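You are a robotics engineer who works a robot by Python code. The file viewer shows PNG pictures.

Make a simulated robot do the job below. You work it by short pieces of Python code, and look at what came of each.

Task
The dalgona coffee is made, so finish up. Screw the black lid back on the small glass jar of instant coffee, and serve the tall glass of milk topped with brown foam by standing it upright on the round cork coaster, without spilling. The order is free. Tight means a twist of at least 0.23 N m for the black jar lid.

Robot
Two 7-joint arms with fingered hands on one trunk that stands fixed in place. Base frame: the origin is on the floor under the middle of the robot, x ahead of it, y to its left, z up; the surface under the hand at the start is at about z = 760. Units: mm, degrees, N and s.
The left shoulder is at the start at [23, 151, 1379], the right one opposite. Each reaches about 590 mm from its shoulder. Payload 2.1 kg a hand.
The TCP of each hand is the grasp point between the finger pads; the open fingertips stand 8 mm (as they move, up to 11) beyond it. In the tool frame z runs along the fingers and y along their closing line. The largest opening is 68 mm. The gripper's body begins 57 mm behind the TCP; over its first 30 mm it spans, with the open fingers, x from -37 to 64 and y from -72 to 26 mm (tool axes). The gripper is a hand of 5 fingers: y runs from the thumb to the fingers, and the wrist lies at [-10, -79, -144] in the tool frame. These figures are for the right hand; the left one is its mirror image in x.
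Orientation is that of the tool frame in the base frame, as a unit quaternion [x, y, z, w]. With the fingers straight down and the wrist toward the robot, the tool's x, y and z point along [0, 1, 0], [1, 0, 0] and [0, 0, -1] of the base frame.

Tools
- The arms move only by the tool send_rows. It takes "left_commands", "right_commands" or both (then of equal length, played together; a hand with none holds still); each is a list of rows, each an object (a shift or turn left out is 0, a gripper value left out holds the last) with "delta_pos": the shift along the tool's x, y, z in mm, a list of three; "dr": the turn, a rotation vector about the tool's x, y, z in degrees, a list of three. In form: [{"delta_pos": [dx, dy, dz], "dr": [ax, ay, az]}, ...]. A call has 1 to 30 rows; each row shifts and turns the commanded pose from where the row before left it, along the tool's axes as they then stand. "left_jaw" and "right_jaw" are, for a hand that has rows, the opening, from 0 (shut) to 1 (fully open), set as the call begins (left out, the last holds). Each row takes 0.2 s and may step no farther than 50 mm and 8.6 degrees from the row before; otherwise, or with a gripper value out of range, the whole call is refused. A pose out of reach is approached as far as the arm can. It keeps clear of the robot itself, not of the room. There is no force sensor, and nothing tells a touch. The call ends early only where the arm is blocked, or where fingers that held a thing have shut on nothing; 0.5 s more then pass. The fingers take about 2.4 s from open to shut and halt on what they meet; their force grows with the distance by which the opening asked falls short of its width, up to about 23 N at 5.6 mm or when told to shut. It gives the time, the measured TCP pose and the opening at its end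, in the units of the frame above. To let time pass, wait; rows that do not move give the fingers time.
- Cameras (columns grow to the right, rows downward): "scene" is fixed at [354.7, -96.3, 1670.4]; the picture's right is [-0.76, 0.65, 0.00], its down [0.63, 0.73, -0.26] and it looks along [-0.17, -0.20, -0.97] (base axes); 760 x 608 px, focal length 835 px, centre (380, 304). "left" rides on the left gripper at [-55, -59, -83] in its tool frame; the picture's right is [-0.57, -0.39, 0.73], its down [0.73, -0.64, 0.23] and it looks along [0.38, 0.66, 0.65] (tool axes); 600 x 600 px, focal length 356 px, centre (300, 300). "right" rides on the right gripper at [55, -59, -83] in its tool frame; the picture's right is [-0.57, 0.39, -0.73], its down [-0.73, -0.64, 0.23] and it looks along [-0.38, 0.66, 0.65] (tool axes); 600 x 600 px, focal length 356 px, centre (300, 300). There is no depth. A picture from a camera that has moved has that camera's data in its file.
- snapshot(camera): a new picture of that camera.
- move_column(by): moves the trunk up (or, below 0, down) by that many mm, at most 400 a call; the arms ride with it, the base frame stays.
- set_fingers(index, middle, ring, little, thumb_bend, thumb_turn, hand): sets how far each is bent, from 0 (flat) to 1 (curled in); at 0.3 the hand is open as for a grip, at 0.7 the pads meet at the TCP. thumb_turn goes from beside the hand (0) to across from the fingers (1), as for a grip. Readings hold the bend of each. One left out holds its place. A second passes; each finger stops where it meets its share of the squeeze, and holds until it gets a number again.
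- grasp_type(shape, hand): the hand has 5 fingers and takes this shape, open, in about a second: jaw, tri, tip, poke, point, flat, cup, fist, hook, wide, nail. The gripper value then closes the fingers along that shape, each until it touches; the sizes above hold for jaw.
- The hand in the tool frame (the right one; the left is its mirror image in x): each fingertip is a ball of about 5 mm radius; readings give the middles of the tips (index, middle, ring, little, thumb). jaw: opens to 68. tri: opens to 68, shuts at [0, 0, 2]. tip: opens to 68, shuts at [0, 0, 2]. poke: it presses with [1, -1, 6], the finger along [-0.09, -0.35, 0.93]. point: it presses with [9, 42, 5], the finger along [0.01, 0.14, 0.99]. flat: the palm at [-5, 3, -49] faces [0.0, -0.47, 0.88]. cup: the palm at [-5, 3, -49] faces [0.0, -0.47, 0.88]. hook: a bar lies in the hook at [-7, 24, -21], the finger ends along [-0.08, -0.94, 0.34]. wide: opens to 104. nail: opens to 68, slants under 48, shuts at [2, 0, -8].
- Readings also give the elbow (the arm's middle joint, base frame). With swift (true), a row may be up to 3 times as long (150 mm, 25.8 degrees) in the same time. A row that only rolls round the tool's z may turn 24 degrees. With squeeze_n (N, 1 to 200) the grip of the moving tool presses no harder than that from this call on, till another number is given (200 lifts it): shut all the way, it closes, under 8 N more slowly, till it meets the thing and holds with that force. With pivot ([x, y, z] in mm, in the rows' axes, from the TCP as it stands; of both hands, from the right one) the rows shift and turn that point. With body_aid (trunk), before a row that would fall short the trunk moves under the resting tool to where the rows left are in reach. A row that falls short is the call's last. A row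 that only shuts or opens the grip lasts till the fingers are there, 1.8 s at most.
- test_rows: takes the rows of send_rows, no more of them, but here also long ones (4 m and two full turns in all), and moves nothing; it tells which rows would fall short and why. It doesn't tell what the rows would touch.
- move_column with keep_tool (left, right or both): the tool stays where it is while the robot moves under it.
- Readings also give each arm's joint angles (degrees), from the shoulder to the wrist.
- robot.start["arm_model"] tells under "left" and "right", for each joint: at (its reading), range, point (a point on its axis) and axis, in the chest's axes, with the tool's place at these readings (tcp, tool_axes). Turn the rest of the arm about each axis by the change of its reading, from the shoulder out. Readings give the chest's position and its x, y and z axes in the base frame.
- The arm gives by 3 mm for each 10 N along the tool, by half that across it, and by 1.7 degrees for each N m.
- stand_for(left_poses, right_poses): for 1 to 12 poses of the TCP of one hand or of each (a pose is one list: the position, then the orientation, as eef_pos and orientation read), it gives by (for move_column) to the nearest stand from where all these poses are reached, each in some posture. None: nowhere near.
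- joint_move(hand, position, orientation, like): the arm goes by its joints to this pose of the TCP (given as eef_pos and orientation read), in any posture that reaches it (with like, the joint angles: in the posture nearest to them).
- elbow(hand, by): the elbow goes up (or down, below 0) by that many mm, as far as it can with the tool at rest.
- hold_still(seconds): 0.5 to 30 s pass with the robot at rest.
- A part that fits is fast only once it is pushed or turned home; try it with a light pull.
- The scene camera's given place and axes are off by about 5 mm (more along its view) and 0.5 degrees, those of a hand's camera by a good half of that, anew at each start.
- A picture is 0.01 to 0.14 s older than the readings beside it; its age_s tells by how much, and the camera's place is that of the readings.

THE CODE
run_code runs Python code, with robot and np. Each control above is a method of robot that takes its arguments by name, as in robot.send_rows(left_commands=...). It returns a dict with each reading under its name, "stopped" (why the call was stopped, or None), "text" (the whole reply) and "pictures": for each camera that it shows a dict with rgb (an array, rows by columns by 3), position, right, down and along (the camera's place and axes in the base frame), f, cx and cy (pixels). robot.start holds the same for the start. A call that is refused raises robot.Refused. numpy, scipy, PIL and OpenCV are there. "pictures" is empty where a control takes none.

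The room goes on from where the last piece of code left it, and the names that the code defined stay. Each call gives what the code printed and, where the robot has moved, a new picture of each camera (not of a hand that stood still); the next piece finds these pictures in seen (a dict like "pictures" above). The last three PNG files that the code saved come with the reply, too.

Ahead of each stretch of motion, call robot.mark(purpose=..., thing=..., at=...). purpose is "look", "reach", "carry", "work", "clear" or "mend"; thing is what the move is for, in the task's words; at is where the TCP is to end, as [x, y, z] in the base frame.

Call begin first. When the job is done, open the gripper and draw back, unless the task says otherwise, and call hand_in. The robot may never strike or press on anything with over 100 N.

Request:
begin()

```text
The code runs in /workdir/runs/start0.
clock: 0.0
left_eef_pos: [205.2, -37.7, 1126.4]
left_orientation: [0.707, 0.707, 0.001, -0.001]
left_gripper_width: 67.6
left_shape: jaw
left_bend: [0.3, 0.3, 0.3, 0.3, 0.3, 0.97]
left_fingertips: [[-3.9, 38.8, 0.8], [7.7, 39.0, 3.4], [18.7, 38.1, -0.1], [28.8, 37.2, -13.3], [-0.1, -38.4, 0.9]]
left_joint angles: [18.9, 6.3, -71.9, 127.9, -17.6, -114.9, 63.7]
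left_elbow: [103.6, 151.8, 1172.8]
right_eef_pos: [233.3, -297.9, 1112.2]
right_orientation: [0.707, 0.707, 0.0, -0.001]
right_gripper_width: 68.2
right_shape: jaw
right_bend: [0.3, 0.3, 0.3, 0.3, 0.3, 0.97]
right_fingertips: [[4.0, 38.2, 2.5], [-6.1, 38.8, 3.0], [-17.7, 38.8, -0.3], [-28.3, 37.1, -12.3], [0.4, -39.4, 1.1]]
right_joint angles: [-43.2, 51.3, 28.9, 126.3, 46.3, -53.8, 15.7]
right_elbow: [-46.6, -330.6, 1271.0]
trunk travel left (down, up): [-618.0, 286.0]
chest position: [6.3, -2.8, 1379.4]
chest axes: [[0.9999, 0.0, -0.0133], [0.0, 1.0, 0.0019], [0.0133, -0.0019, 0.9999]]
at 0 s; pictures: scene, right, left
```

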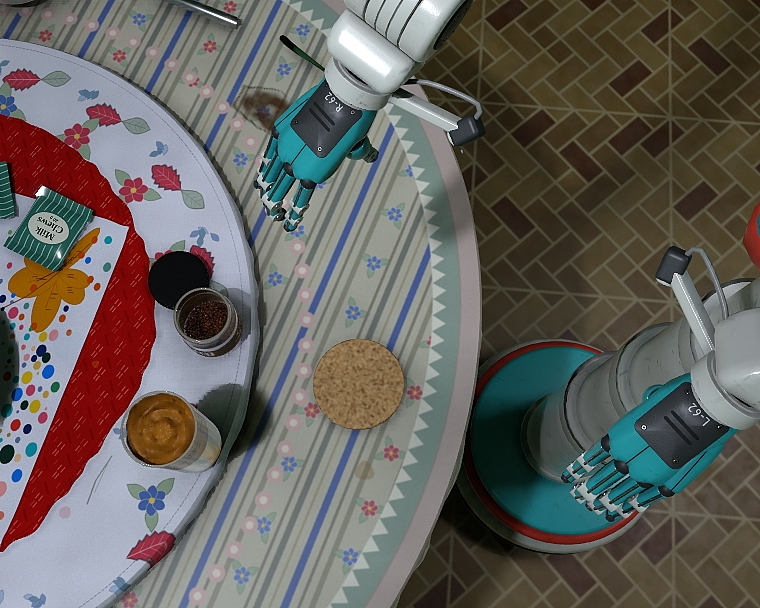

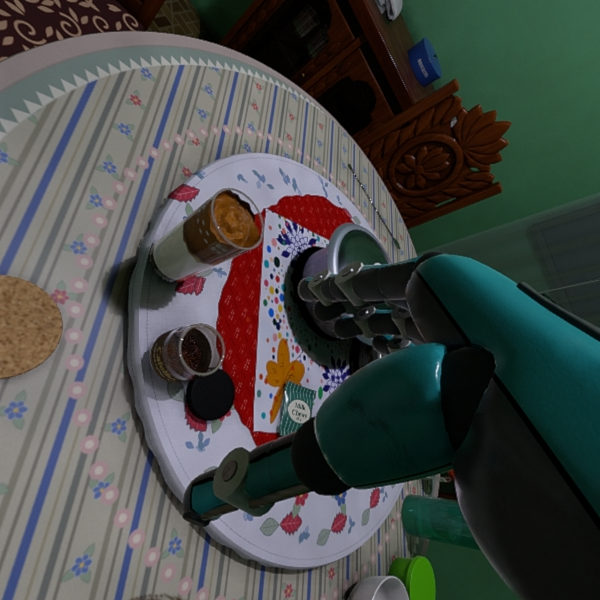

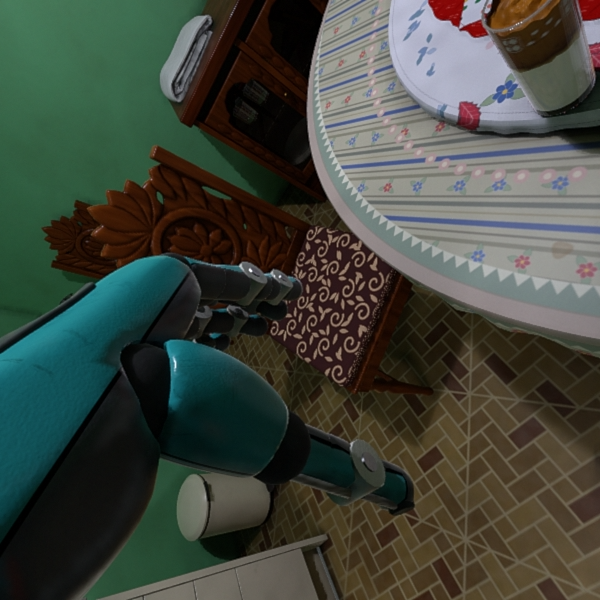

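```python
import numpy as np, cv2, json
from PIL import Image
s=robot.start
print(s.keys())
print(s['text'] if 'text' in s else '')
print(json.dumps(s['arm_model'],default=lambda x: np.array(x).tolist()))
for k,p in s['pictures'].items():
    print(k,{a:(b if a!='rgb' else b.shape) for a,b in p.items()})
P0=s['pictures']
def crop(p,x0,y0,x1,y1,sc,name,grid=10,gain=1.0):
    im=p['rgb'][y0:y1,x0:x1]
    im=cv2.resize(im,None,fx=sc,fy=sc,interpolation=cv2.INTER_CUBIC)
    if gain!=1: im=(255*(im/255.)**(1/gain)).astype(np.uint8)
    im=np.ascontiguousarray(im)
    if grid:
        for x in range((x0//grid+1)*grid,x1,grid):
            X=int((x-x0+.5)*sc); cv2.line(im,(X,0),(X,8),(255,255,0),1); cv2.putText(im,str(x),(X-12,20),0,0.35,(255,255,0),1)
        for y in range((y0//grid+1)*grid,y1,grid):
            Y=int((y-y0+.5)*sc); cv2.line(im,(0,Y),(8,Y),(255,255,0),1); cv2.putText(im,str(y),(10,Y+4),0,0.35,(255,255,0),1)
    Image.fromarray(im).save(name)
crop(P0['scene'],130,230,280,380,6,'a.png',gain=1.4)
crop(P0['scene'],100,360,270,500,6,'b.png',gain=1.4)
crop(P0['right'],120,170,290,440,4,'c.png',gain=1.5)
```

```text
dict_keys(['stopped', 'text', 'clock', 'left_eef_pos', 'left_orientation', 'left_gripper_width', 'left_shape', 'left_bend', 'left_fingertips', 'left_joint angles', 'left_elbow', 'right_eef_pos', 'right_orientation', 'right_gripper_width', 'right_shape', 'right_bend', 'right_fingertips', 'right_joint angles', 'right_elbow', 'trunk travel left (down, up)', 'chest position', 'chest axes', 'pictures', 'arm_model'])
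clock: 0.0
left_eef_pos: [205.2, -37.7, 1126.4]
left_orientation: [0.707, 0.707, 0.001, -0.001]
left_gripper_width: 67.6
left_shape: jaw
left_bend: [0.3, 0.3, 0.3, 0.3, 0.3, 0.97]
left_fingertips: [[-3.9, 38.8, 0.8], [7.7, 39.0, 3.4], [18.7, 38.1, -0.1], [28.8, 37.2, -13.3], [-0.1, -38.4, 0.9]]
left_joint angles: [18.9, 6.3, -71.9, 127.9, -17.6, -114.9, 63.7]
left_elbow: [103.6, 151.8, 1172.8]
right_eef_pos: [233.3, -297.9, 1112.2]
right_orientation: [0.707, 0.707, 0.0, -0.001]
right_gripper_width: 68.2
right_shape: jaw
right_bend: [0.3, 0.3, 0.3, 0.3, 0.3, 0.97]
right_fingertips: [[4.0, 38.2, 2.5], [-6.1, 38.8, 3.0], [-17.7, 38.8, -0.3], [-28.3, 37.1, -12.3], [0.4, -39.4, 1.1]]
right_joint angles: [-43.2, 51.3, 28.9, 126.3, 46.3, -53.8, 15.7]
right_elbow: [-46.6, -330.6, 1271.0]
trunk travel left (down, up): [-618.0, 286.0]
chest position: [6.3, -2.8, 1379.4]
chest axes: [[0.9999, 0.0, -0.0133], [0.0, 1.0, 0.0019], [0.0133, -0.0019, 0.9999]]
{"left": {"at": [18.88, 6.33, -71.9, 127.87, -17.62, -114.85, 63.7], "range": [[-66.0, 170.0], [-23.0, 147.0], [-147.0, 147.0], [2.0, 144.0], [-164.0, 164.0], [-115.0, 115.0], [-172.0, 172.0]], "point": [[17.7, 94.3, 0.0], [17.7, 153.5, -0.1], [38.9, 160.6, -61.7], [96.6, 153.2, -205.3], [112.1, 88.3, -186.7], [120.4, -23.1, -107.2], [154.1, -23.1, -150.6]], "axis": [[0.0, -1.0, 0.0019], [0.9457, 0.0006, 0.3251], [-0.3231, -0.1085, 0.9401], [-0.8878, -0.3094, -0.3408], [-0.0605, 0.8124, -0.58], [-0.708, -0.4445, -0.5488], [-0.6131, 0.001, 0.79]], "slides": [false, false, false, false, false, false, false], "tcp": [201.6, -33.2, -249.8], "tool_axes": [[-0.0006, 1.0, -0.0018], [0.9999, 0.0007, 0.0142], [0.0142, -0.0018, -0.9999]]}, "right": {"at": [-43.24, 51.28, 28.85, 126.29, 46.31, -53.79, 15.65], "range": [[-66.0, 170.0], [-23.0,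 147.0], [-147.0, 147.0], [2.0, 144.0], [-164.0, 164.0], [-115.0, 115.0], [-172.0, 172.0]], "point": [[17.7, -89.0, 0.4], [17.7, -148.2, 0.5], [-10.3, -199.4, -29.3], [-52.9, -326.5, -107.0], [14.7, -332.9, -120.7], [148.5, -302.9, -119.5], [182.2, -303.1, -163.0]], "axis": [[0.0, -1.0, 0.0019], [-0.7296, 0.0013, 0.6839], [-0.4277, -0.7811, -0.4548], [0.1152, -0.5462, 0.8297], [0.9758, 0.2185, 0.0083], [0.214, -0.962, 0.1696], [0.6128, -0.003, -0.7903]], "slides": [false, false, false, false, false, false, false], "tcp": [229.7, -293.6, -262.3], "tool_axes": [[-0.0008, 1.0, -0.0044], [0.9999, 0.0009, 0.0138], [0.0138, -0.0044, -0.9999]]}}
scene {'position': array([ 354.7,  -96.3, 1670.4]), 'right': array([-0.758 ,  0.6523,  0.    ]), 'down': array([ 0.6301,  0.7322, -0.2586]), 'along': array([-0.1686, -0.196 , -0.966 ]), 'f': 835.2, 'cx': 380.0, 'cy': 304.0, 'age_s': 0.093, 'rgb': (608, 760, 3)}
right {'position': array([ 174.3, -242. , 1194.1]), 'right': array([ 0.3888, -0.5653,  0.7276]), 'down': array([-0.6393, -0.7341, -0.2287]), 'along': array([ 0.6633, -0.3763, -0.6468]), 'f': 355.8, 'cx': 300.0, 'cy': 300.0, 'age_s': 0.055, 'rgb': (600, 600, 3)}
left {'position': array([ 147.5,  -92.8, 1210.2]), 'right': array([-0.3863, -0.566 , -0.7283]), 'down': array([-0.6413,  0.7323, -0.2289]), 'along': array([ 0.6629,  0.3786, -0.6458]), 'f': 355.8, 'cx': 300.0, 'cy': 300.0, 'age_s': 0.033, 'rgb': (600, 600, 3)}
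at 0 s; pictures: a.png, b.png, c.png
```

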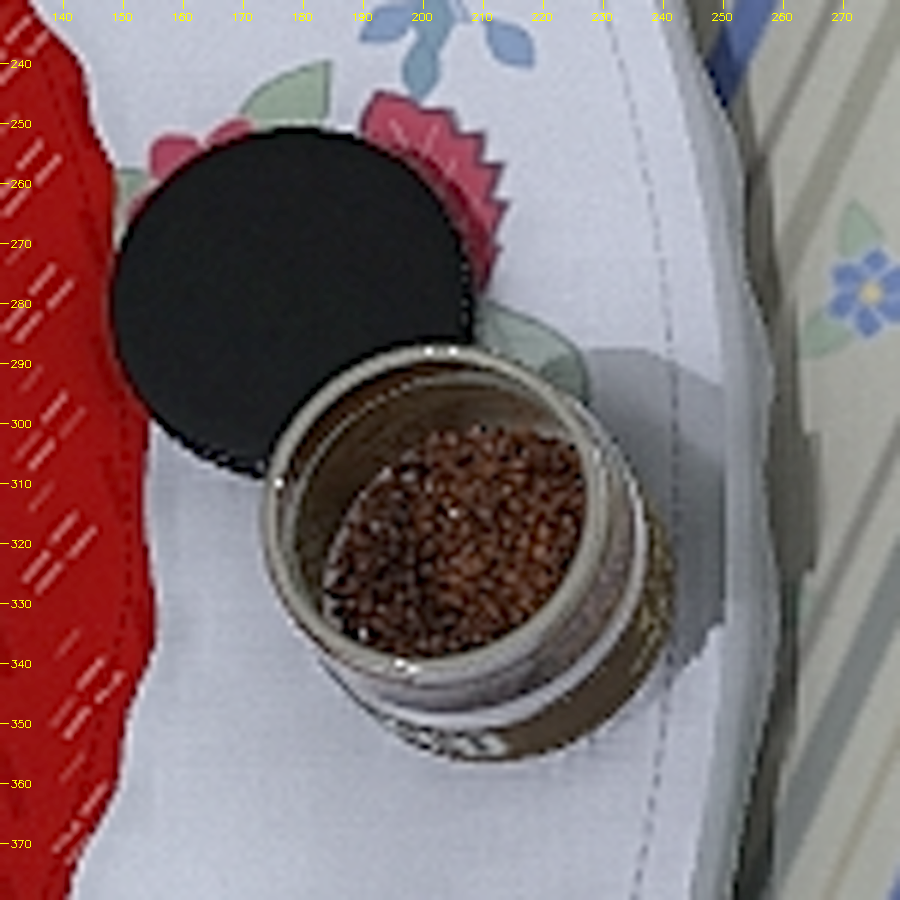

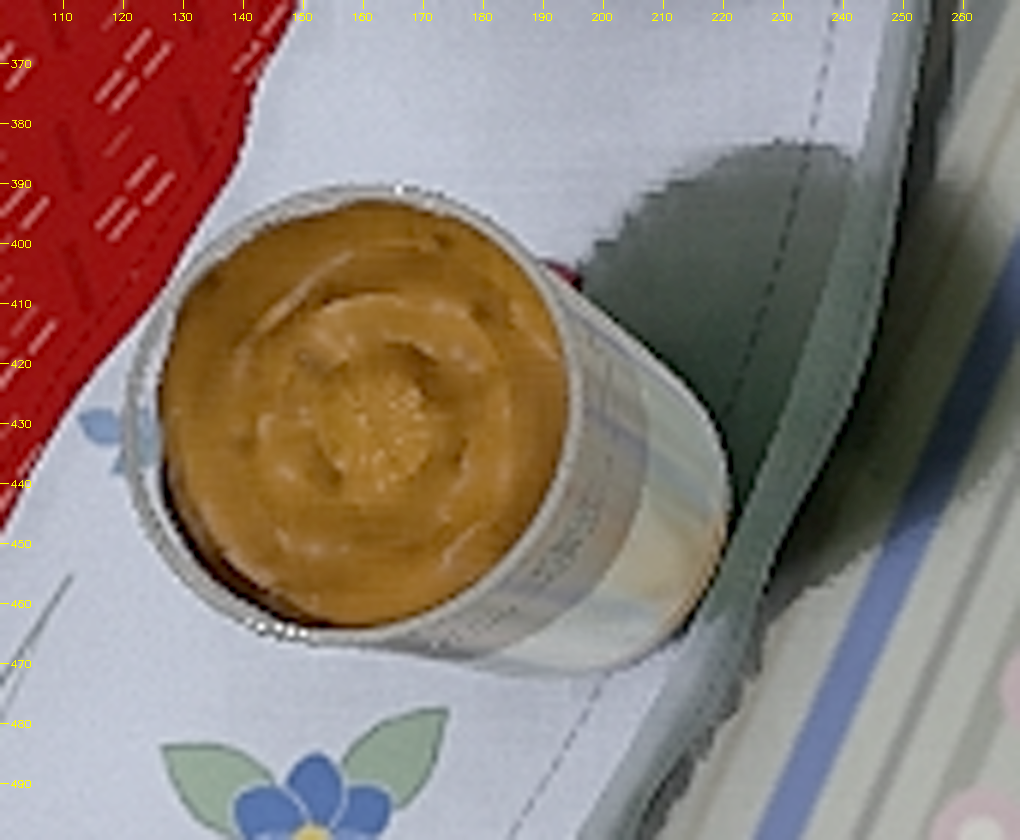

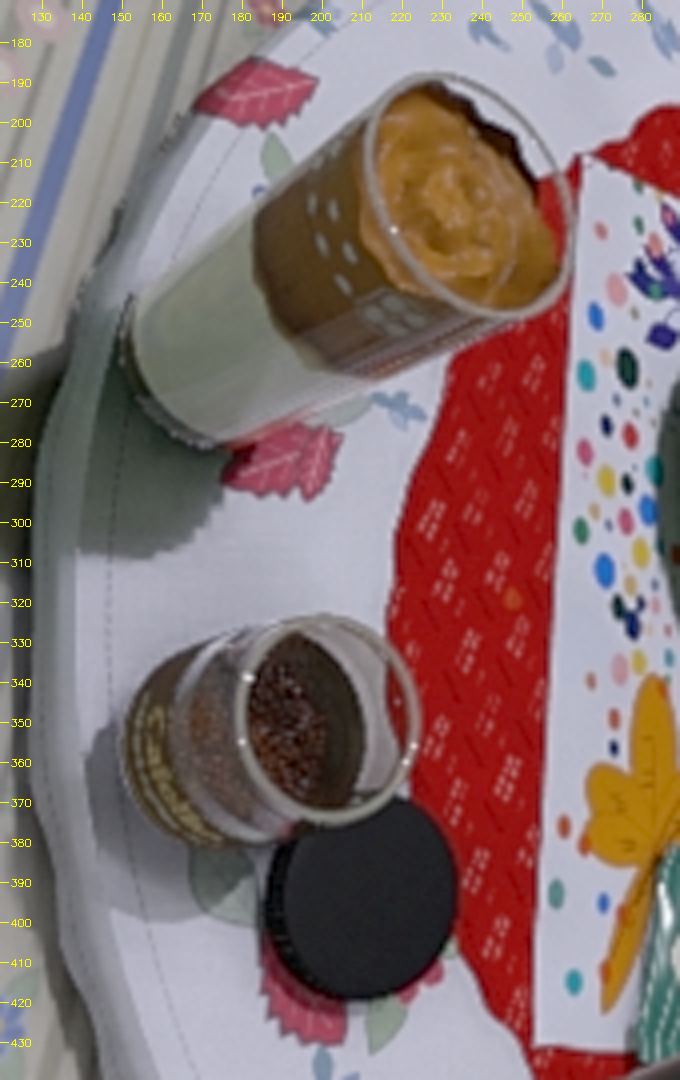

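```python
from scipy.spatial.transform import Rotation as R
from scipy.optimize import least_squares
np.set_printoptions(precision=2,suppress=True,linewidth=160)
def ray(p,u,v):
    d=np.array(p['along'])+np.array(p['right'])*(u-p['cx'])/p['f']+np.array(p['down'])*(v-p['cy'])/p['f']
    return np.array(p['position'],float),d/np.linalg.norm(d)
def onz(p,u,v,z):
    o,d=ray(p,u,v); return o+d*(z-o[2])/d[2]
def proj(p,X):
    X=np.atleast_2d(X)-np.array(p['position']); zz=X@np.array(p['along'])
    return np.stack([p['cx']+p['f']*(X@np.array(p['right']))/zz,p['cy']+p['f']*(X@np.array(p['down']))/zz],1)
def tri(obs):
    A=np.zeros((3,3));b=np.zeros(3)
    for p,u,v in obs:
        o,d=ray(p,u,v);M=np.eye(3)-np.outer(d,d);A+=M;b+=M@o
    X=np.linalg.solve(A,b)
    return X,[ (proj(p,X)[0]-[u,v]).round(1).tolist() for p,u,v in obs]
def cp(pts,x0,y0,sc): return [(x0+a/sc-.5,y0+b/sc-.5) for a,b in pts]
def fitcirc(obs,x0):
    def f(x):
        r=[]
        for p,pts in obs:
            for u,v in pts:
                X=onz(p,u,v,x[2]); r.append(np.hypot(*(X[:2]-x[:2]))-x[3])
        return r
    o=least_squares(f,x0); return o.x,np.std(o.fun)
S,Rr,L=P0['scene'],P0['right'],P0['left']
jarS=cp([(440,344),(262,520),(395,682),(614,495),(330,380),(550,380),(300,632),(550,620)],130,230,6)
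jarR=cp([(325,615),(423,725),(335,826),(234,715),(260,643),(395,650),(398,800),(262,790)],120,170,4)
print('jar rim',fitcirc([(S,jarS),(Rr,jarR)],[350,-400,850,28]))
glS=cp([(375,183),(123,430),(330,646),(586,385),(200,255),(520,235),(180,585),(500,570)],100,360,6)
glR=cp([(435,72),(577,232),(505,322),(362,165),(535,130),(405,255),(383,100),(560,292)],120,170,4)
print('glass rim',fitcirc([(S,glS),(Rr,glR)],[450,-300,900,35]))
lidS=cp([(290,127),(109,300),(160,178),(150,420),(240,473)],130,230,6)
lidR=cp([(458,890),(365,995),(440,830),(430,968),(284,890),(305,965)],120,170,4)
print('lid top',fitcirc([(S,lidS),(Rr,lidR)],[350,-460,800,30]))
crop(P0['scene'],230,320,450,580,4,'a.png',gain=1.4)
crop(P0['left'],400,0,600,300,4,'b.png',gain=1.4)
crop(P0['right'],0,150,200,450,4,'c.png',gain=1.5)
```

```text
jar rim (array([ 355.7 , -369.01,  854.52,   29.21]), np.float64(1.294547074331054))
glass rim (array([ 447.17, -285.35,  930.09,   33.8 ]), np.float64(2.106896623606978))
lid top (array([ 352.84, -436.1 ,  800.03,   31.78]), np.float64(2.0138545671085577))
at 0 s; pictures: a.png, b.png, c.png
```

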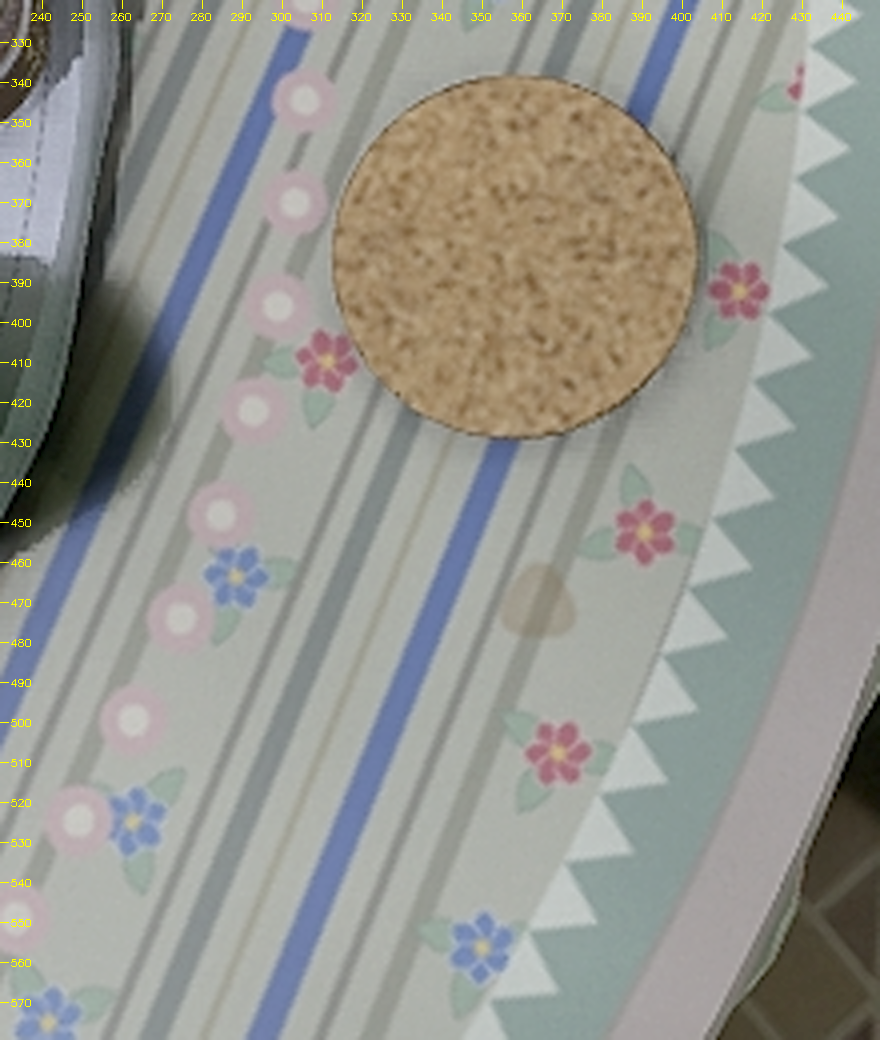

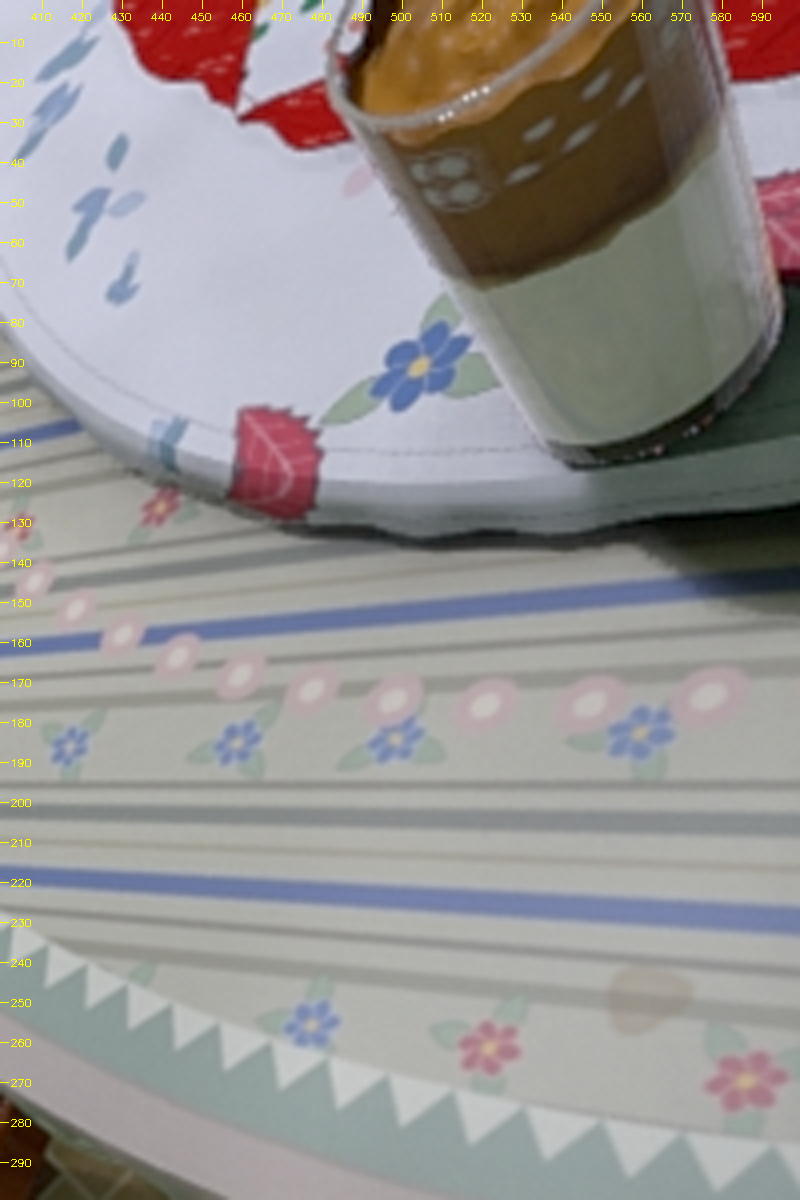

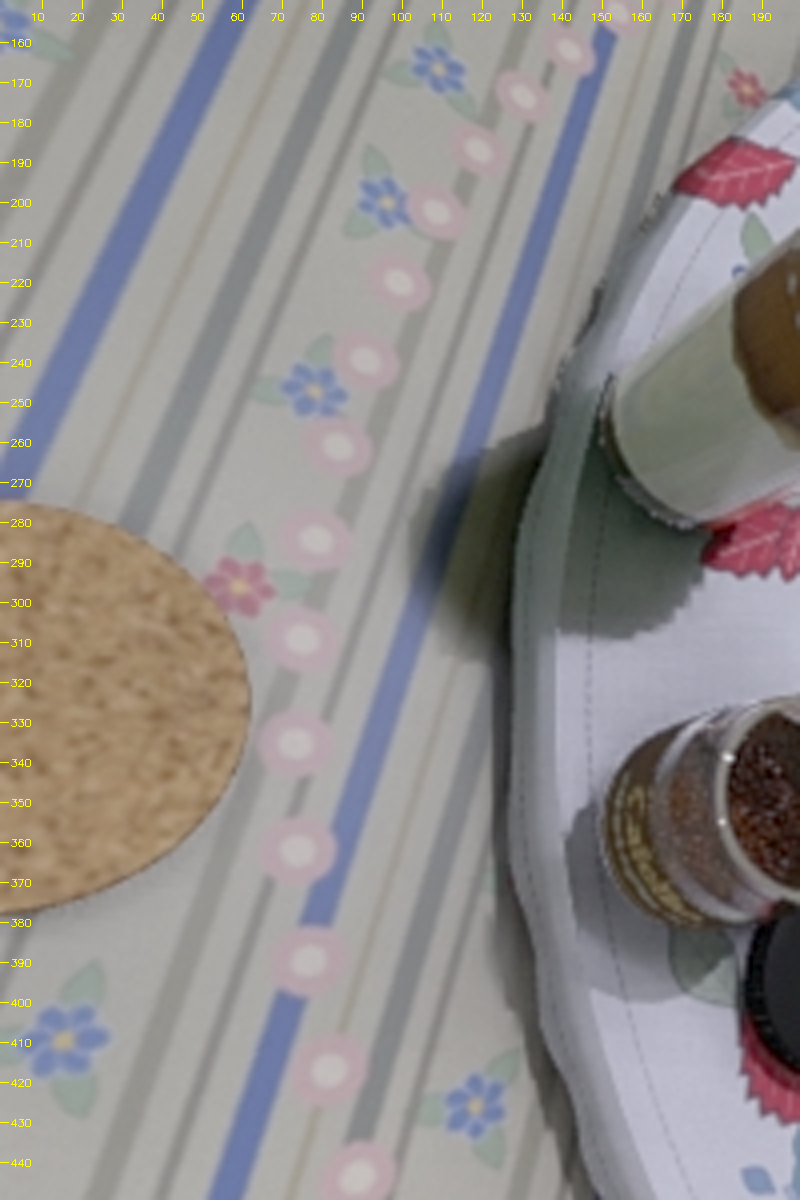

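```python
def ortho(p,z,x0,x1,y0,y1,res=1.0):
    xs=np.arange(x0,x1,res);ys=np.arange(y0,y1,res)
    X,Y=np.meshgrid(xs,ys,indexing='ij')
    W=np.stack([X.ravel(),Y.ravel(),np.full(X.size,z)],1)
    uv=proj(p,W); bad=((W-p['position'])@p['along'])<10; uv[bad]=-100
    m=uv.reshape(X.shape+(2,)).astype(np.float32)
    return cv2.remap(p['rgb'],m[...,0],m[...,1],cv2.INTER_CUBIC)
def match(pa,pb,X,h=18,s=14,res=0.5):
    A=ortho(pa,X[2],X[0]-h,X[0]+h,X[1]-h,X[1]+h,res); B=ortho(pb,X[2],X[0]-h-s,X[0]+h+s,X[1]-h-s,X[1]+h+s,res)
    r=cv2.matchTemplate(cv2.GaussianBlur(B,(0,0),1.5),cv2.GaussianBlur(A,(0,0),1.5),cv2.TM_CCOEFF_NORMED)
    _,mx,_,loc=cv2.minMaxLoc(r)
    Xb=np.array([X[0]+loc[1]*res-s,X[1]+loc[0]*res-s,X[2]])
    return mx,proj(pb,Xb)[0],Xb-X
tabpts=[(311.3,410),(288.5,463.8),(263,524.8),(241.5,575),(390.8,452.8),(369,507.8),(350,556.3),(354,314),(275,279),(373,263),(394,215),(305.8,344.8),(299,396),(274.8,474.3),(262.8,499.5),(240,159),(209,47),(119,57),(139,20),(130,600)]
traypts=[(152,499),(150,547),(133,189),(165,177),(77,135),(103,114),(204,237),(159,149),(21,78),(8,103),(128,227),(44,354),(25,393),(10,453),(60,290),(17,420),(3,550),(92,270),(193,197),(137,124),(57,78),(100,482)]
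tracks=[]
for pts,z,kind in((tabpts,760,0),(traypts,785,1)):
    for u,v in pts:
        X=onz(S,u,v,z);t={'kind':kind,'X':X,'obs':[('S',u,v)]}
        for n,p in(('R',Rr),('L',L)):
            q=proj(p,X)[0]
            if 8<q[0]<592 and 8<q[1]<592:
                mx,uv,d=match(S,p,X)
                print(kind,(u,v),n,round(mx,2),uv,d)
                if mx>0.8: t['obs'].append((n,*uv))
        if len(t['obs'])>1: tracks.append(t)
cams={'S':S,'R':Rr,'L':L}
for t in tracks: print(t['kind'],[o[0] for o in t['obs']],*tri([(cams[n],u,v) for n,u,v in t['obs']]))
```

```text
0 (311.3, 410) R 0.92 [ 59.99 295.66] [0.  2.5 0. ]
0 (288.5, 463.8) R 0.98 [ 78.45 247.16] [-1.5  3.   0. ]
0 (288.5, 463.8) L 0.99 [559.65 182.68] [3.5 5.  0. ]
0 (263, 524.8) R 0.98 [ 96.35 200.12] [-2.5  3.5  0. ]
0 (263, 524.8) L 0.98 [498.53 184.42] [3.  5.5 0. ]
0 (241.5, 575) R 0.98 [109.33 166.8 ] [-3.5  4.   0. ]
0 (241.5, 575) L 0.97 [459.14 185.01] [2.5 5.5 0. ]
0 (390.8, 452.8) L 0.31 [609.21 261.75] [ -5.5 -14.    0. ]
0 (369, 507.8) L 0.99 [521.81 261.41] [3. 4. 0.]
0 (350, 556.3) L 0.99 [477.47 255.85] [2.5 4.5 0. ]
0 (354, 314) R 0.3 [ 13.45 407.71] [1.  1.5 0. ]
0 (275, 279) R 0.98 [118.4  425.19] [2.  2.5 0. ]
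0 (305.8, 344.8) R 0.99 [ 73.98 361.91] [0.5 2.5 0. ]
0 (299, 396) R 0.94 [ 75.74 308.68] [0.5 3.  0. ]
0 (274.8, 474.3) R 0.98 [ 91.07 239.17] [-1.5  3.5  0. ]
0 (274.8, 474.3) L 0.98 [546.67 175.86] [3.5 5.5 0. ]
0 (262.8, 499.5) R 0.98 [ 99.32 220.27] [-2.5  3.5  0. ]
0 (262.8, 499.5) L 0.98 [521.1  175.86] [3.  5.5 0. ]
0 (240, 159) R 0.99 [174.53 544.97] [4.  2.5 0. ]
0 (130, 600) R 0.44 [198.   180.28] [  5. -14.   0.]
0 (130, 600) L 0.32 [448.46 113.52] [  5. -14.   0.]
1 (152, 499) R 0.38 [191.1  232.34] [-10.5  -2.    0. ]
1 (152, 499) L 0.89 [505.16  91.26] [5.5 6.5 0. ]
1 (150, 547) R 0.87 [186.27 192.79] [-1.   5.5  0. ]
1 (150, 547) L 0.94 [467.88 111.56] [4.5 6.5 0. ]
1 (133, 189) R 0.33 [255.19 461.26] [ 7.  10.5  0. ]
1 (165, 177) R 0.27 [246.02 496.68] [  2. -14.   0.]
1 (77, 135) R 0.68 [300.39 496.16] [5. 3. 0.]
1 (103, 114) R 0.98 [291.12 523.22] [6.5 3.  0. ]
1 (204, 237) R 0.99 [197.67 441.14] [4.  3.5 0. ]
1 (159, 149) R 0.3 [238.08 525.97] [-14.    9.5   0. ]
1 (21, 78) R 0.96 [338.9  523.34] [8.  3.5 0. ]
1 (8, 103) R 0.59 [333.17 503.96] [-5.5 14.   0. ]
1 (128, 227) R 0.98 [253.31 429.85] [5.5 4.5 0. ]
1 (44, 354) R 0.96 [275.65 323.39] [4.5 6.5 0. ]
1 (25, 393) R 0.96 [277.96 297.83] [4. 7. 0.]
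1 (10, 453) R 0.61 [274.73 261.89] [2.5 8.  0. ]
1 (60, 290) R 0.97 [279.28 369.3 ] [5. 5. 0.]
1 (17, 420) R 0.96 [277.06 281.22] [3.5 7.5 0. ]
1 (3, 550) R 0.51 [266.82 204.94] [14.  8.  0.]
1 (3, 550) L 0.51 [455.9   30.35] [14.  9.  0.]
1 (92, 270) R 0.98 [266.23 387.96] [5.5 5.  0. ]
1 (193, 197) R 0.32 [205.77 486.18] [-8.5  7.5  0. ]
1 (137, 124) R 0.76 [269.3  528.38] [6.  1.5 0. ]
1 (57, 78) R 0.97 [322.75 537.11] [7.5 3.  0. ]
1 (100, 482) R 0.14 [225.69 234.06] [ 8.  12.5  0. ]
1 (100, 482) L 0.3 [507.08  53.5 ] [14. 14.  0.]
0 ['S', 'R'] [ 330.35 -237.72  762.33] [[0.9, 0.5], [1.1, 0.5]]
0 ['S', 'R', 'L'] [ 386.39 -207.65  761.04] [[1.3, 2.2], [1.7, -1.0], [3.8, -0.8]]
0 ['S', 'R', 'L'] [ 446.31 -175.74  760.51] [[1.8, 2.3], [1.9, -0.8], [3.1, -0.7]]
0 ['S', 'R', 'L'] [ 494.35 -150.74  760.2 ] [[2.2, 2.3], [2.2, -0.5], [2.5, -0.5]]
0 ['S', 'L'] [ 350.54 -117.03  766.06] [[1.1, 1.6], [1.5, -1.4]]
0 ['S', 'L'] [397.15 -92.56 764.93] [[1.3, 1.7], [1.3, -1.4]]
0 ['S', 'R'] [ 267.79 -378.01  766.32] [[0.6, 0.9], [0.9, 0.7]]
0 ['S', 'R'] [ 289.08 -297.44  763.25] [[0.8, 0.6], [1.1, 0.5]]
0 ['S', 'R'] [ 330.84 -257.9   763.65] [[1.0, 0.6], [1.2, 0.5]]
0 ['S', 'R', 'L'] [ 404.43 -208.28  761.11] [[1.5, 2.5], [1.7, -0.9], [3.7, -1.0]]
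0 ['S', 'R', 'L'] [ 430.4  -196.19  760.22] [[1.7, 2.4], [1.9, -0.9], [3.4, -0.8]]
0 ['S', 'R'] [ 207.93 -518.32  767.62] [[0.1, 1.7], [0.7, 1.8]]
1 ['S', 'L'] [ 514.65 -266.67  790.59] [[1.4, 3.5], [2.8, -2.8]]
1 ['S', 'R', 'L'] [ 544.43 -230.12  787.25] [[2.2, 3.4], [1.6, -0.3], [2.9, -1.3]]
1 ['S', 'R'] [ 298.12 -653.49  792.96] [[-0.1, 2.7], [0.9, 2.3]]
1 ['S', 'R'] [ 300.18 -458.18  792.98] [[0.7, 1.8], [1.1, 1.4]]
1 ['S', 'R'] [ 344.22 -753.16  793.28] [[-0.2, 3.3], [1.1, 2.6]]
1 ['S', 'R'] [ 357.64 -521.76  793.49] [[0.8, 2.5], [1.3, 1.8]]
1 ['S', 'R'] [ 510.85 -463.82  791.89] [[1.6, 2.7], [1.5, 1.5]]
1 ['S', 'R'] [ 550.14 -442.28  791.34] [[1.8, 2.8], [1.5, 1.5]]
1 ['S', 'R'] [ 456.97 -511.65  792.24] [[1.1, 2.5], [1.2, 1.4]]
1 ['S', 'R'] [ 572.72 -424.08  790.87] [[2.0, 2.9], [1.6, 1.5]]
1 ['S', 'R'] [ 417.11 -506.89  793.37] [[1.0, 2.6], [1.3, 1.6]]
1 ['S', 'R'] [ 312.12 -726.07  793.18] [[-0.3, 3.0], [1.0, 2.5]]
at 0 s; pictures: none, as the robot has not moved
```

```python
def corr(p,c):
    # c: 3 shift (camera axes), 3 rot deg (camera axes)
    M=np.stack([p['right'],p['down'],p['along']],1).astype(float)
    U,_,Vt=np.linalg.svd(M);M=U@Vt
    M2=M@R.from_rotvec(np.radians(c[3:6])).as_matrix()
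    q=dict(p);q['position']=np.array(p['position'])+M@c[:3];q['right'],q['down'],q['along']=M2.T
    return q
def unpack(x): return {'S':x[0:6],'R':x[6:12],'L':x[12:18]},x[18:20],x[20:].reshape(-1,2)
sig={'S':np.array([3.5,3.5,7,.35,.35,.35]),'R':np.array([2,2,3.5,.2,.2,.2]),'L':np.array([2,2,3.5,.2,.2,.2])}
def f(x):
    C,z,XY=unpack(x);cc={n:corr(cams[n],C[n]) for n in C};r=[]
    for t,xy in zip(tracks,XY):
        for n,u,v in t['obs']: r+=list((proj(cc[n],[*xy,z[t['kind']]])[0]-[u,v])/0.35)
    for n in C: r+=list(C[n]/sig[n])
    r.append((z[0]-760)/4)
    return np.array(r)
x0=np.r_[np.zeros(18),760,788,np.array([t['X'][:2] for t in tracks]).ravel()]
o=least_squares(f,x0);CAL,zz,XY=unpack(o.x);print(CAL,zz,np.std(o.fun))
cov=np.linalg.inv(o.jac.T@o.jac);print(np.sqrt(np.diag(cov))[:24])
Sc,Rc,Lc=[corr(cams[n],CAL[n]) for n in 'SRL']
print('jar rim',fitcirc([(Sc,jarS),(Rc,jarR)],[350,-400,850,28]))
glL=cp([(329,70),(400,131),(355,115),(480,102),(580,32),(338,10)],400,0,4)
print('glass rim',fitcirc([(Sc,glS),(Rc,glR),(Lc,glL)],[450,-300,900,35]))
print('lid top',fitcirc([(Sc,lidS),(Rc,lidR)],[350,-460,800,30]))
coS=cp([(515,75),(332,250),(515,439),(698,255),(385,127),(645,128),(385,382),(645,386)],230,320,4)
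coR=cp([(0,501),(251,705),(0,912),(150,542),(180,840),(220,615),(90,893)],0,150,4)
print('coaster',fitcirc([(Sc,coS),(Rc,coR)],[280,-220,765,50]))
```

```text
{'S': array([ 0.11,  3.18,  4.41, -0.02, -0.06, -0.55]), 'R': array([ 1.2 , -0.21,  0.91,  0.01, -0.05,  0.3 ]), 'L': array([ 0.56,  0.81, -2.88,  0.01,  0.09,  0.03])} [759.52 787.99] 0.4329065393352974
[2.72 2.54 4.25 0.17 0.19 0.15 1.64 1.6  2.   0.14 0.14 0.11 1.68 1.69 2.17 0.16 0.17 0.15 3.39 3.28 2.34 1.84 2.56 1.81]
jar rim (array([ 358.58, -367.83,  852.04,   29.19]), np.float64(0.6937563196353118))
glass rim (array([ 449.11, -283.55,  930.04,   33.76]), np.float64(0.7637981212168353))
lid top (array([ 355.88, -434.16,  798.04,   31.98]), np.float64(0.6555063327874979))
coaster (array([ 274.84, -225.16,  763.7 ,   49.81]), np.float64(0.4019205110462915))
at 0 s; pictures: none, as the robot has not moved
```

```python
def circ(c,r,n=90):
    a=np.linspace(0,2*np.pi,n);return np.stack([c[0]+r*np.cos(a),c[1]+r*np.sin(a),np.full(n,c[2])],1)
def overlay(p,box,sc,curves,name=None,gain=1.5):
    x0,y0,x1,y1=box
    im=cv2.resize(p['rgb'][y0:y1,x0:x1],None,fx=sc,fy=sc,interpolation=cv2.INTER_CUBIC)
    im=np.ascontiguousarray((255*(im/255.)**(1/gain)).astype(np.uint8))
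    cols=[(0,255,0),(255,255,0),(0,255,255),(255,0,255),(255,128,0)]
    for i,c in enumerate(curves):
        q=(proj(p,c)-[x0,y0]+.5)*sc
        for a in q:
            if np.all(np.abs(a)<1e5): cv2.circle(im,(int(a[0]),int(a[1])),1,cols[i%5],-1)
    if name: Image.fromarray(im).save(name)
    return im
cv=[circ([358.6,-367.8,853],29.2),circ([358.6,-367.8,788],30.5),circ([358.6,-367.8,835],30.5),circ([355.9,-434.2,800],31.7),circ([355.9,-434.2,788],31.7),circ([449.1,-283.5,930],33.8),circ([449.1,-283.5,788],29.5),circ([449.1,-283.5,865],31.8)]
overlay(Sc,(110,235,260,485),4,cv,'a.png');overlay(Rc,(135,175,280,430),4,cv,'b.png');overlay(Lc,(460,0,600,130),6,cv,'c.png');
```

```text
at 0 s; pictures: a.png, b.png, c.png
```

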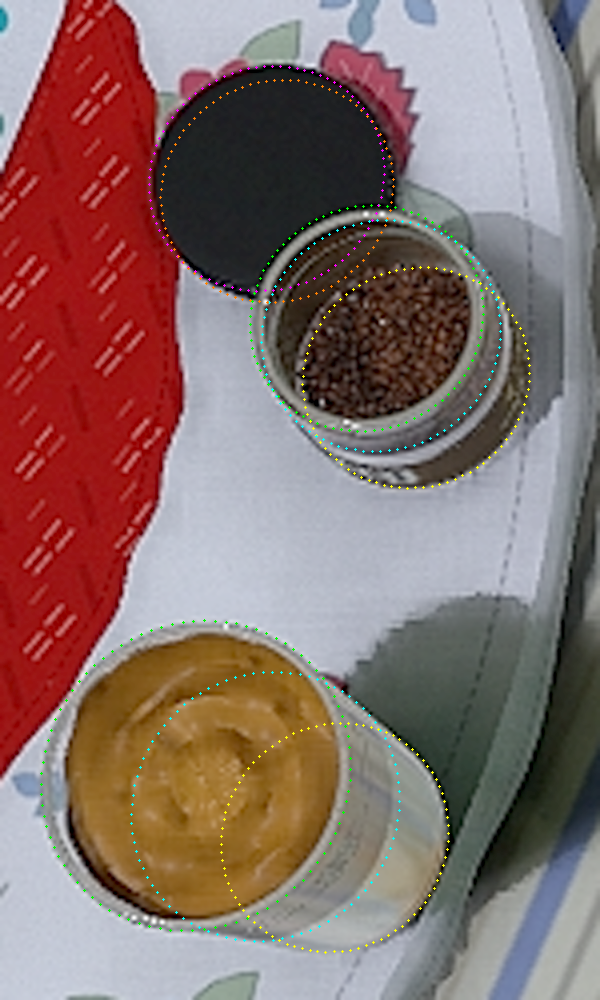

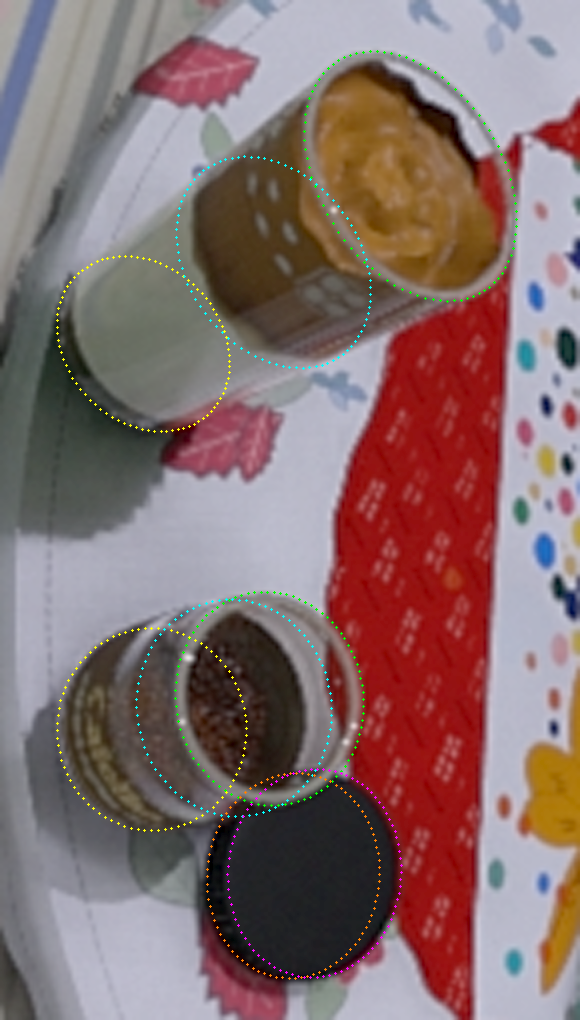

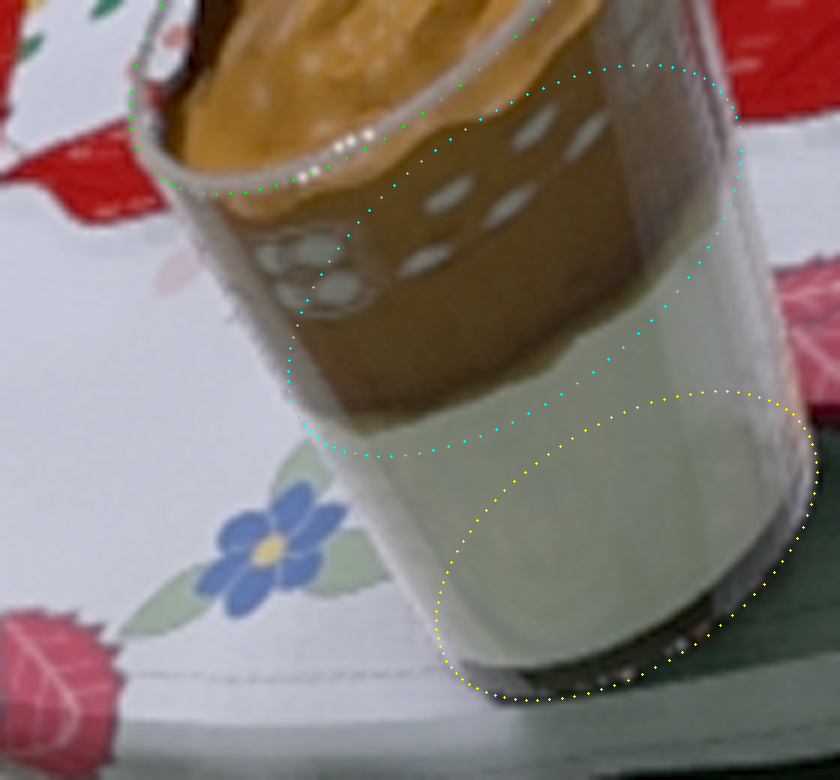

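```python
JAR=np.array([358.6,-367.8]);LID=np.array([355.6,-434.2]);GL=np.array([449.1,-283.5]);CO=np.array([274.8,-225.2])
def Rdown(yaw): # yaw = heading of tool y
    return R.from_euler('z',yaw,degrees=True)*R.from_matrix(np.array([[0,1,0],[1,0,0],[0,0,-1]]).T)
def Rside(hand,head,pitch,roll=0):
    h=np.radians(head);p=np.radians(pitch)
    z=np.array([np.cos(h)*np.cos(p),np.sin(h)*np.cos(p),-np.sin(p)])
    y=np.array([-np.sin(h),np.cos(h),0])*(1 if hand=='left' else -1)
    return R.from_matrix(np.stack([np.cross(y,z),y,z],1))*R.from_euler('z',roll,degrees=True)
def pose(p,r): return [float(a) for a in p]+[float(a) for a in r.as_quat()]
for head in(-70,-85,-100):
  for pitch in (0,15,30):
    r=robot.stand_for(left_poses=[pose([*JAR,825],Rside('left',head,pitch))])
    print(head,pitch,r['text'])
print(r)
r=robot.stand_for(right_poses=[pose([*JAR,850],Rdown(y)) for y in(-60,-30,0,30)]+[pose([*LID,797],Rdown(0))]);print(r['text'])
```

```text
-70 0 by: None
-70 15 by: None
-70 30 by: None
-85 0 by: None
-85 15 by: None
-85 30 by: None
-100 0 by: None
-100 15 by: None
-100 30 by: None
{'stopped': None, 'text': 'by: None', 'by': None, 'pictures': {}}
by: -400.0
at 0 s; pictures: scene
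```

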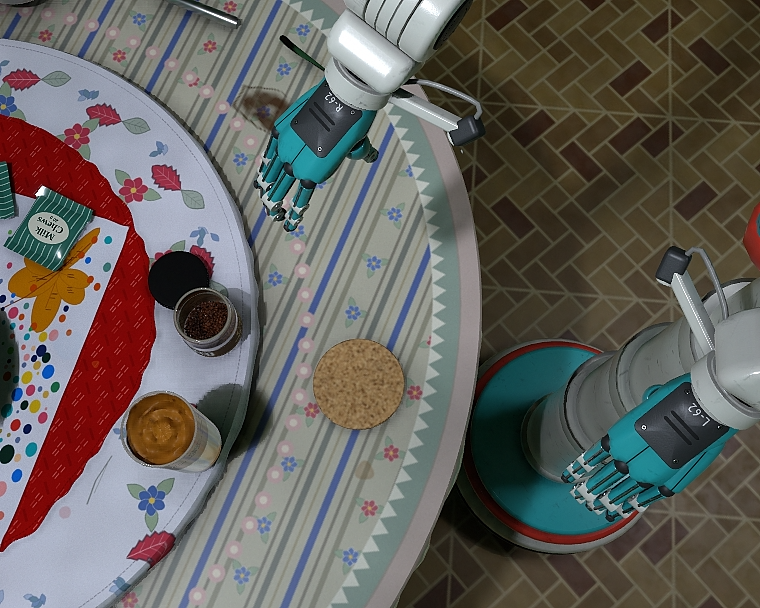

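```python
AM=s['arm_model']
def fk(hand,q,full=False):
    m=AM[hand];Rm=np.eye(3);t=np.zeros(3);pts=[]
    for i in range(7):
        a=np.array(m['axis'][i]);a=a/np.linalg.norm(a);p=np.array(m['point'][i])
        pts.append(Rm@p+t)
        Ri=cv2.Rodrigues(a*np.radians(q[i]-m['at'][i]))[0]
        t=Rm@(p-Ri@p)+t;Rm=Rm@Ri
    P=Rm@np.array(m['tcp'])+t;T=Rm@np.array(m['tool_axes']).T
    return (P,T,pts) if full else (P,T)
CH0=np.array(s['chest position']);CA0=np.array(s['chest axes']).T
def ik(hand,p,r,ch,q0=None,ca=CA0,w=0.02):
    m=AM[hand];lo,hi=np.array(m['range']).T
    pc=ca.T@(np.array(p)-ch);Tc=ca.T@r.as_matrix()
    q0=np.clip(np.array(m['at'] if q0 is None else q0,float),lo+.5,hi-.5)
    def f(q):
        P,T=fk(hand,q);return np.r_[P-pc,3*np.degrees(cv2.Rodrigues(T@Tc.T)[0].ravel()),w*(q-q0)]
    o=least_squares(f,q0,bounds=(lo,hi),max_nfev=60)
    return o.x,np.linalg.norm(o.fun[:6]),ca@fk(hand,o.x,True)[2][3]+ch
for xy in [(340,-340),(320,-310),(300,-280),(275,-225),(240,-310),(330,-140),(360,-170),(380,-200)]:
    out=[]
    for head,pitch in((-85,15),(-70,15),(-85,30)):
        out.append(robot.stand_for(left_poses=[pose([*xy,800],Rside('left',head,pitch))])['by'])
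    print(xy,out)
for head in (0,15,30,45,60):
    print('glass',head,[robot.stand_for(right_poses=[pose([*GL,870],Rside('right',head,pt)),pose([*CO,846],Rside('right',head+20,pt))])['by'] for pt in(0,15,30)])
for dz in(-300,-350,-400,-450):
    ch=CH0+[0,0,dz];out=[]
    for yaw in range(-150,151,30):
        q,e,el=ik('right',[*JAR,850],Rdown(yaw),ch);out.append((yaw,round(e)))
    print(dz,out)
```

```text
(340, -340) [None, None, None]
(320, -310) [None, None, None]
(300, -280) [-500.0, None, -400.0]
(275, -225) [-500.0, -600.0, -500.0]
(240, -310) [None, None, None]
(330, -140) [-400.0, -400.0, -300.0]
(360, -170) [-400.0, -500.0, -400.0]
(380, -200) [-500.0, -600.0, -500.0]
glass 0 [-300.0, -300.0, -300.0]
glass 15 [-300.0, -300.0, -300.0]
glass 30 [-400.0, -300.0, -300.0]
glass 45 [-400.0, -400.0, -300.0]
glass 60 [-500.0, -400.0, -400.0]
-300 [(-150, 13), (-120, 0), (-90, 0), (-60, 0), (-30, 0), (0, 0), (30, 0), (60, 32), (90, 52), (120, 64), (150, 67)]
-350 [(-150, 8), (-120, 0), (-90, 0), (-60, 0), (-30, 0), (0, 0), (30, 0), (60, 15), (90, 37), (120, 51), (150, 54)]
-400 [(-150, 7), (-120, 0), (-90, 0), (-60, 0), (-30, 0), (0, 0), (30, 0), (60, 4), (90, 29), (120, 44), (150, 47)]
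-450 [(-150, 11), (-120, 0), (-90, 0), (-60, 0), (-30, 0), (0, 0), (30, 0), (60, 2), (90, 28), (120, 44), (150, 48)]
at 0 s; pictures: scene
```

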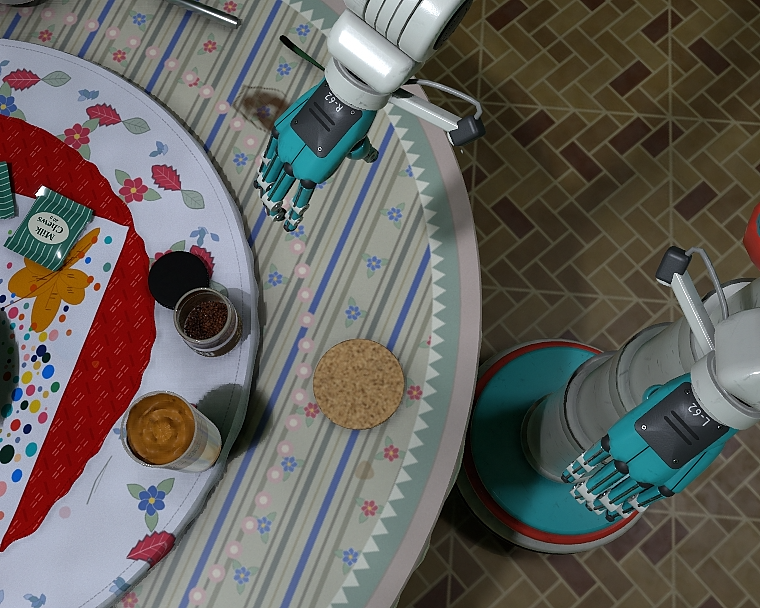

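```python
edge=np.array([onz(Sc,u,v,760)[:2] for u,v in[(481,300),(476,380),(462,450),(428,540),(398,600),(476,220),(458,150)]])
o=least_squares(lambda x:np.hypot(*(edge-x[:2]).T)-x[2],[600,-550,500]);print('table',o.x,edge)
te=np.array([onz(Sc,u,v,788)[:2] for u,v in[(251,300),(247,360),(232,420),(190,510),(110,590),(235,210),(190,130),(100,65),(20,42)]])
o=least_squares(lambda x:np.hypot(*(te-x[:2]).T)-x[2],[600,-550,300]);print('tray',o.x)
for dz in(-300,-340,-380):
    ch=CH0+[0,0,dz];q=None;print('dz',dz)
    for n,p,r in[('lid',[*LID,797],Rdown(25)),('jar',[*JAR,850],Rdown(35)),('jar',[*JAR,850],Rdown(-20)),('jar',[*JAR,850],Rdown(-70)),('jar',[*JAR,850],Rdown(-120)),('H',[330,-150,880],Rdown(-60)),('H',[330,-150,880],Rdown(-120)),('H',[330,-150,880],Rdown(0)),('H',[330,-150,880],Rdown(60)),('gl',[*GL,885],Rside('right',35,20)),('co',[*CO,861],Rside('right',35,20))]:
        q,e,el=ik('right',p,r,ch,q);print(' ',n,q.round(),round(e,1),el.round())
    q=None
    for head in(-50,-70,-90):
        q,e,el=ik('left',[330,-150,840],Rside('left',head,0),ch,q);print('  L',head,q.round(),round(e,1),el.round())
```

```text
table [ 581.44 -631.02  634.15] [[ 108.97 -209.27]
 [ 173.92 -145.22]
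 [ 236.04  -98.4 ]
 [ 324.85  -51.84]
 [ 387.19  -27.02]
 [  49.41 -284.13]
 [   6.97 -363.31]]
tray [ 590.6  -571.32  350.35]
dz -300
  lid [ 53.  47.   1.  14.  64. -67. -84.] 13.8 [ 155. -312. 1009.]
  jar [ 36.  48.   3.  56.  69. -83. -61.] 0.0 [ 127. -315.  976.]
  jar [ 20.  33.  20.  89.  24. -81.   0.] 0.0 [ 107. -277.  919.]
  jar [ 30.  23.  13.  86. -15. -95.  45.] 0.0 [ 143. -240.  917.]
  jar [  52.   19.   10.   50.  -34. -107.   90.] 0.0 [ 200. -225.  970.]
  H [  23.  -11.   -9.  114.  -47. -115.   43.] 0.0 [ 129. -105.  892.]
  H [  40.  -23.   14.   81.  -71. -115.   88.] 41.1 [172. -71. 938.]
  H [  17.    5.   -0.  127.    5. -106.    3.] 0.0 [ 110. -170.  878.]
  H [  27.   13.    8.  107.   47. -113.  -45.] 0.0 [ 139. -203.  900.]
  gl [ 37.  -9.  57.  86.  29. -58.  11.] 0.0 [ 165. -139.  911.]
  co [-13. -23.  47. 131.  54. -57.  18.] 0.0 [-10. -83. 873.]
  L -50 [  4. -15. -50.  76. -90. -37. 172.] 16.8 [ 53.  74. 875.]
  L -70 [  3. -12. -38.  79. -90.  -6. 172.] 7.8 [ 53.  90. 870.]
  L -90 [ 11.  -9. -32.  71. -78.  20. 165.] 0.0 [ 85. 103. 874.]
dz -340
  lid [ 59.  50.  -4.  15.  64. -73. -80.] 5.6 [ 158. -317.  987.]
  jar [ 39.  52.   1.  60.  72. -87. -55.] 0.0 [ 126. -324.  951.]
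  jar [ 23.  40.  16.  92.  30. -87.   6.] 0.0 [ 110. -296.  898.]
  jar [  34.   30.    6.   89.   -7. -104.   48.] 0.0 [ 147. -263.  896.]
  jar [  55.   21.    5.   56.  -32. -115.   86.] 0.0 [ 203. -233.  942.]
  H [  30.  -20.   -3.  116.  -58. -115.   30.] 0.0 [146. -75. 873.]
  H [  45.  -23.   15.   84.  -76. -115.   80.] 58.0 [183. -72. 910.]
  H [  28.  -17.   12.  129.  -15. -115.  -22.] 0.0 [144. -94. 864.]
  H [  33.   19.    4.  109.   56. -115.  -34.] 0.0 [ 156. -224.  879.]
  gl [ 37.  -7.  51.  94.  24. -63.  22.] 0.0 [ 168. -144.  873.]
  co [ -9. -23.  49. 141.  48. -67.  27.] 0.0 [  7. -83. 831.]
  L -50 [ 10. -12. -58.  80. -83. -47. 172.] 0.4 [ 72.  83. 836.]
  L -70 [ 18.   1. -61.  88. -64. -29. 168.] 0.0 [103. 133. 835.]
  L -90 [ 28.   8. -62.  84. -54.  -5. 172.] 0.0 [135. 160. 850.]
dz -380
  lid [-66. 113.  27.  51. 164. -46. -76.] 16.9 [ 120. -348. 1016.]
  jar [-50. 116.  22.  62. 157. -53. -70.] 0.0 [ 119. -344. 1046.]
  jar [-34. 144. -20.  94. 164.  -5.  -7.] 0.0 [ 141. -286. 1127.]
  jar [-41. 147.  -4.  90.  96. -43. 106.] 0.1 [ 164. -271. 1119.]
  jar [-62. 147.  18.  57. 112. -83. 125.] 0.0 [ 202. -263. 1064.]
  H [-54. 147.  54. 116.  84. -91. 135.] 0.0 [ 192. -253. 1098.]
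  H [ -66.  147.   65.   93.  105. -109.  172.] 24.8 [ 208. -251. 1067.]
  H [-57. 121.  59. 129.  65. -65.  76.] 0.0 [ 141. -327. 1059.]
  H [-66. 115.  67. 109. 113. -51. -24.] 0.0 [ 132. -339. 1035.]
  gl [-64. 112.  37.  98. 164.  29.  21.] 0.1 [ 119. -348. 1022.]
  co [-66.  63.  32. 144. 151.  37. -11.] 14.0 [ -46. -352.  945.]
  L -50 [ 29.  -5. -76.  90. -59. -68. 168.] 0.0 [131. 106. 813.]
  L -70 [ 36.   8. -77.  98. -46. -47. 170.] 0.0 [156. 155. 824.]
  L -90 [ 42.  14. -75.  94. -39. -19. 172.] 0.0 [172. 181. 839.]
at 0 s; pictures: none, as the robot has not moved
```

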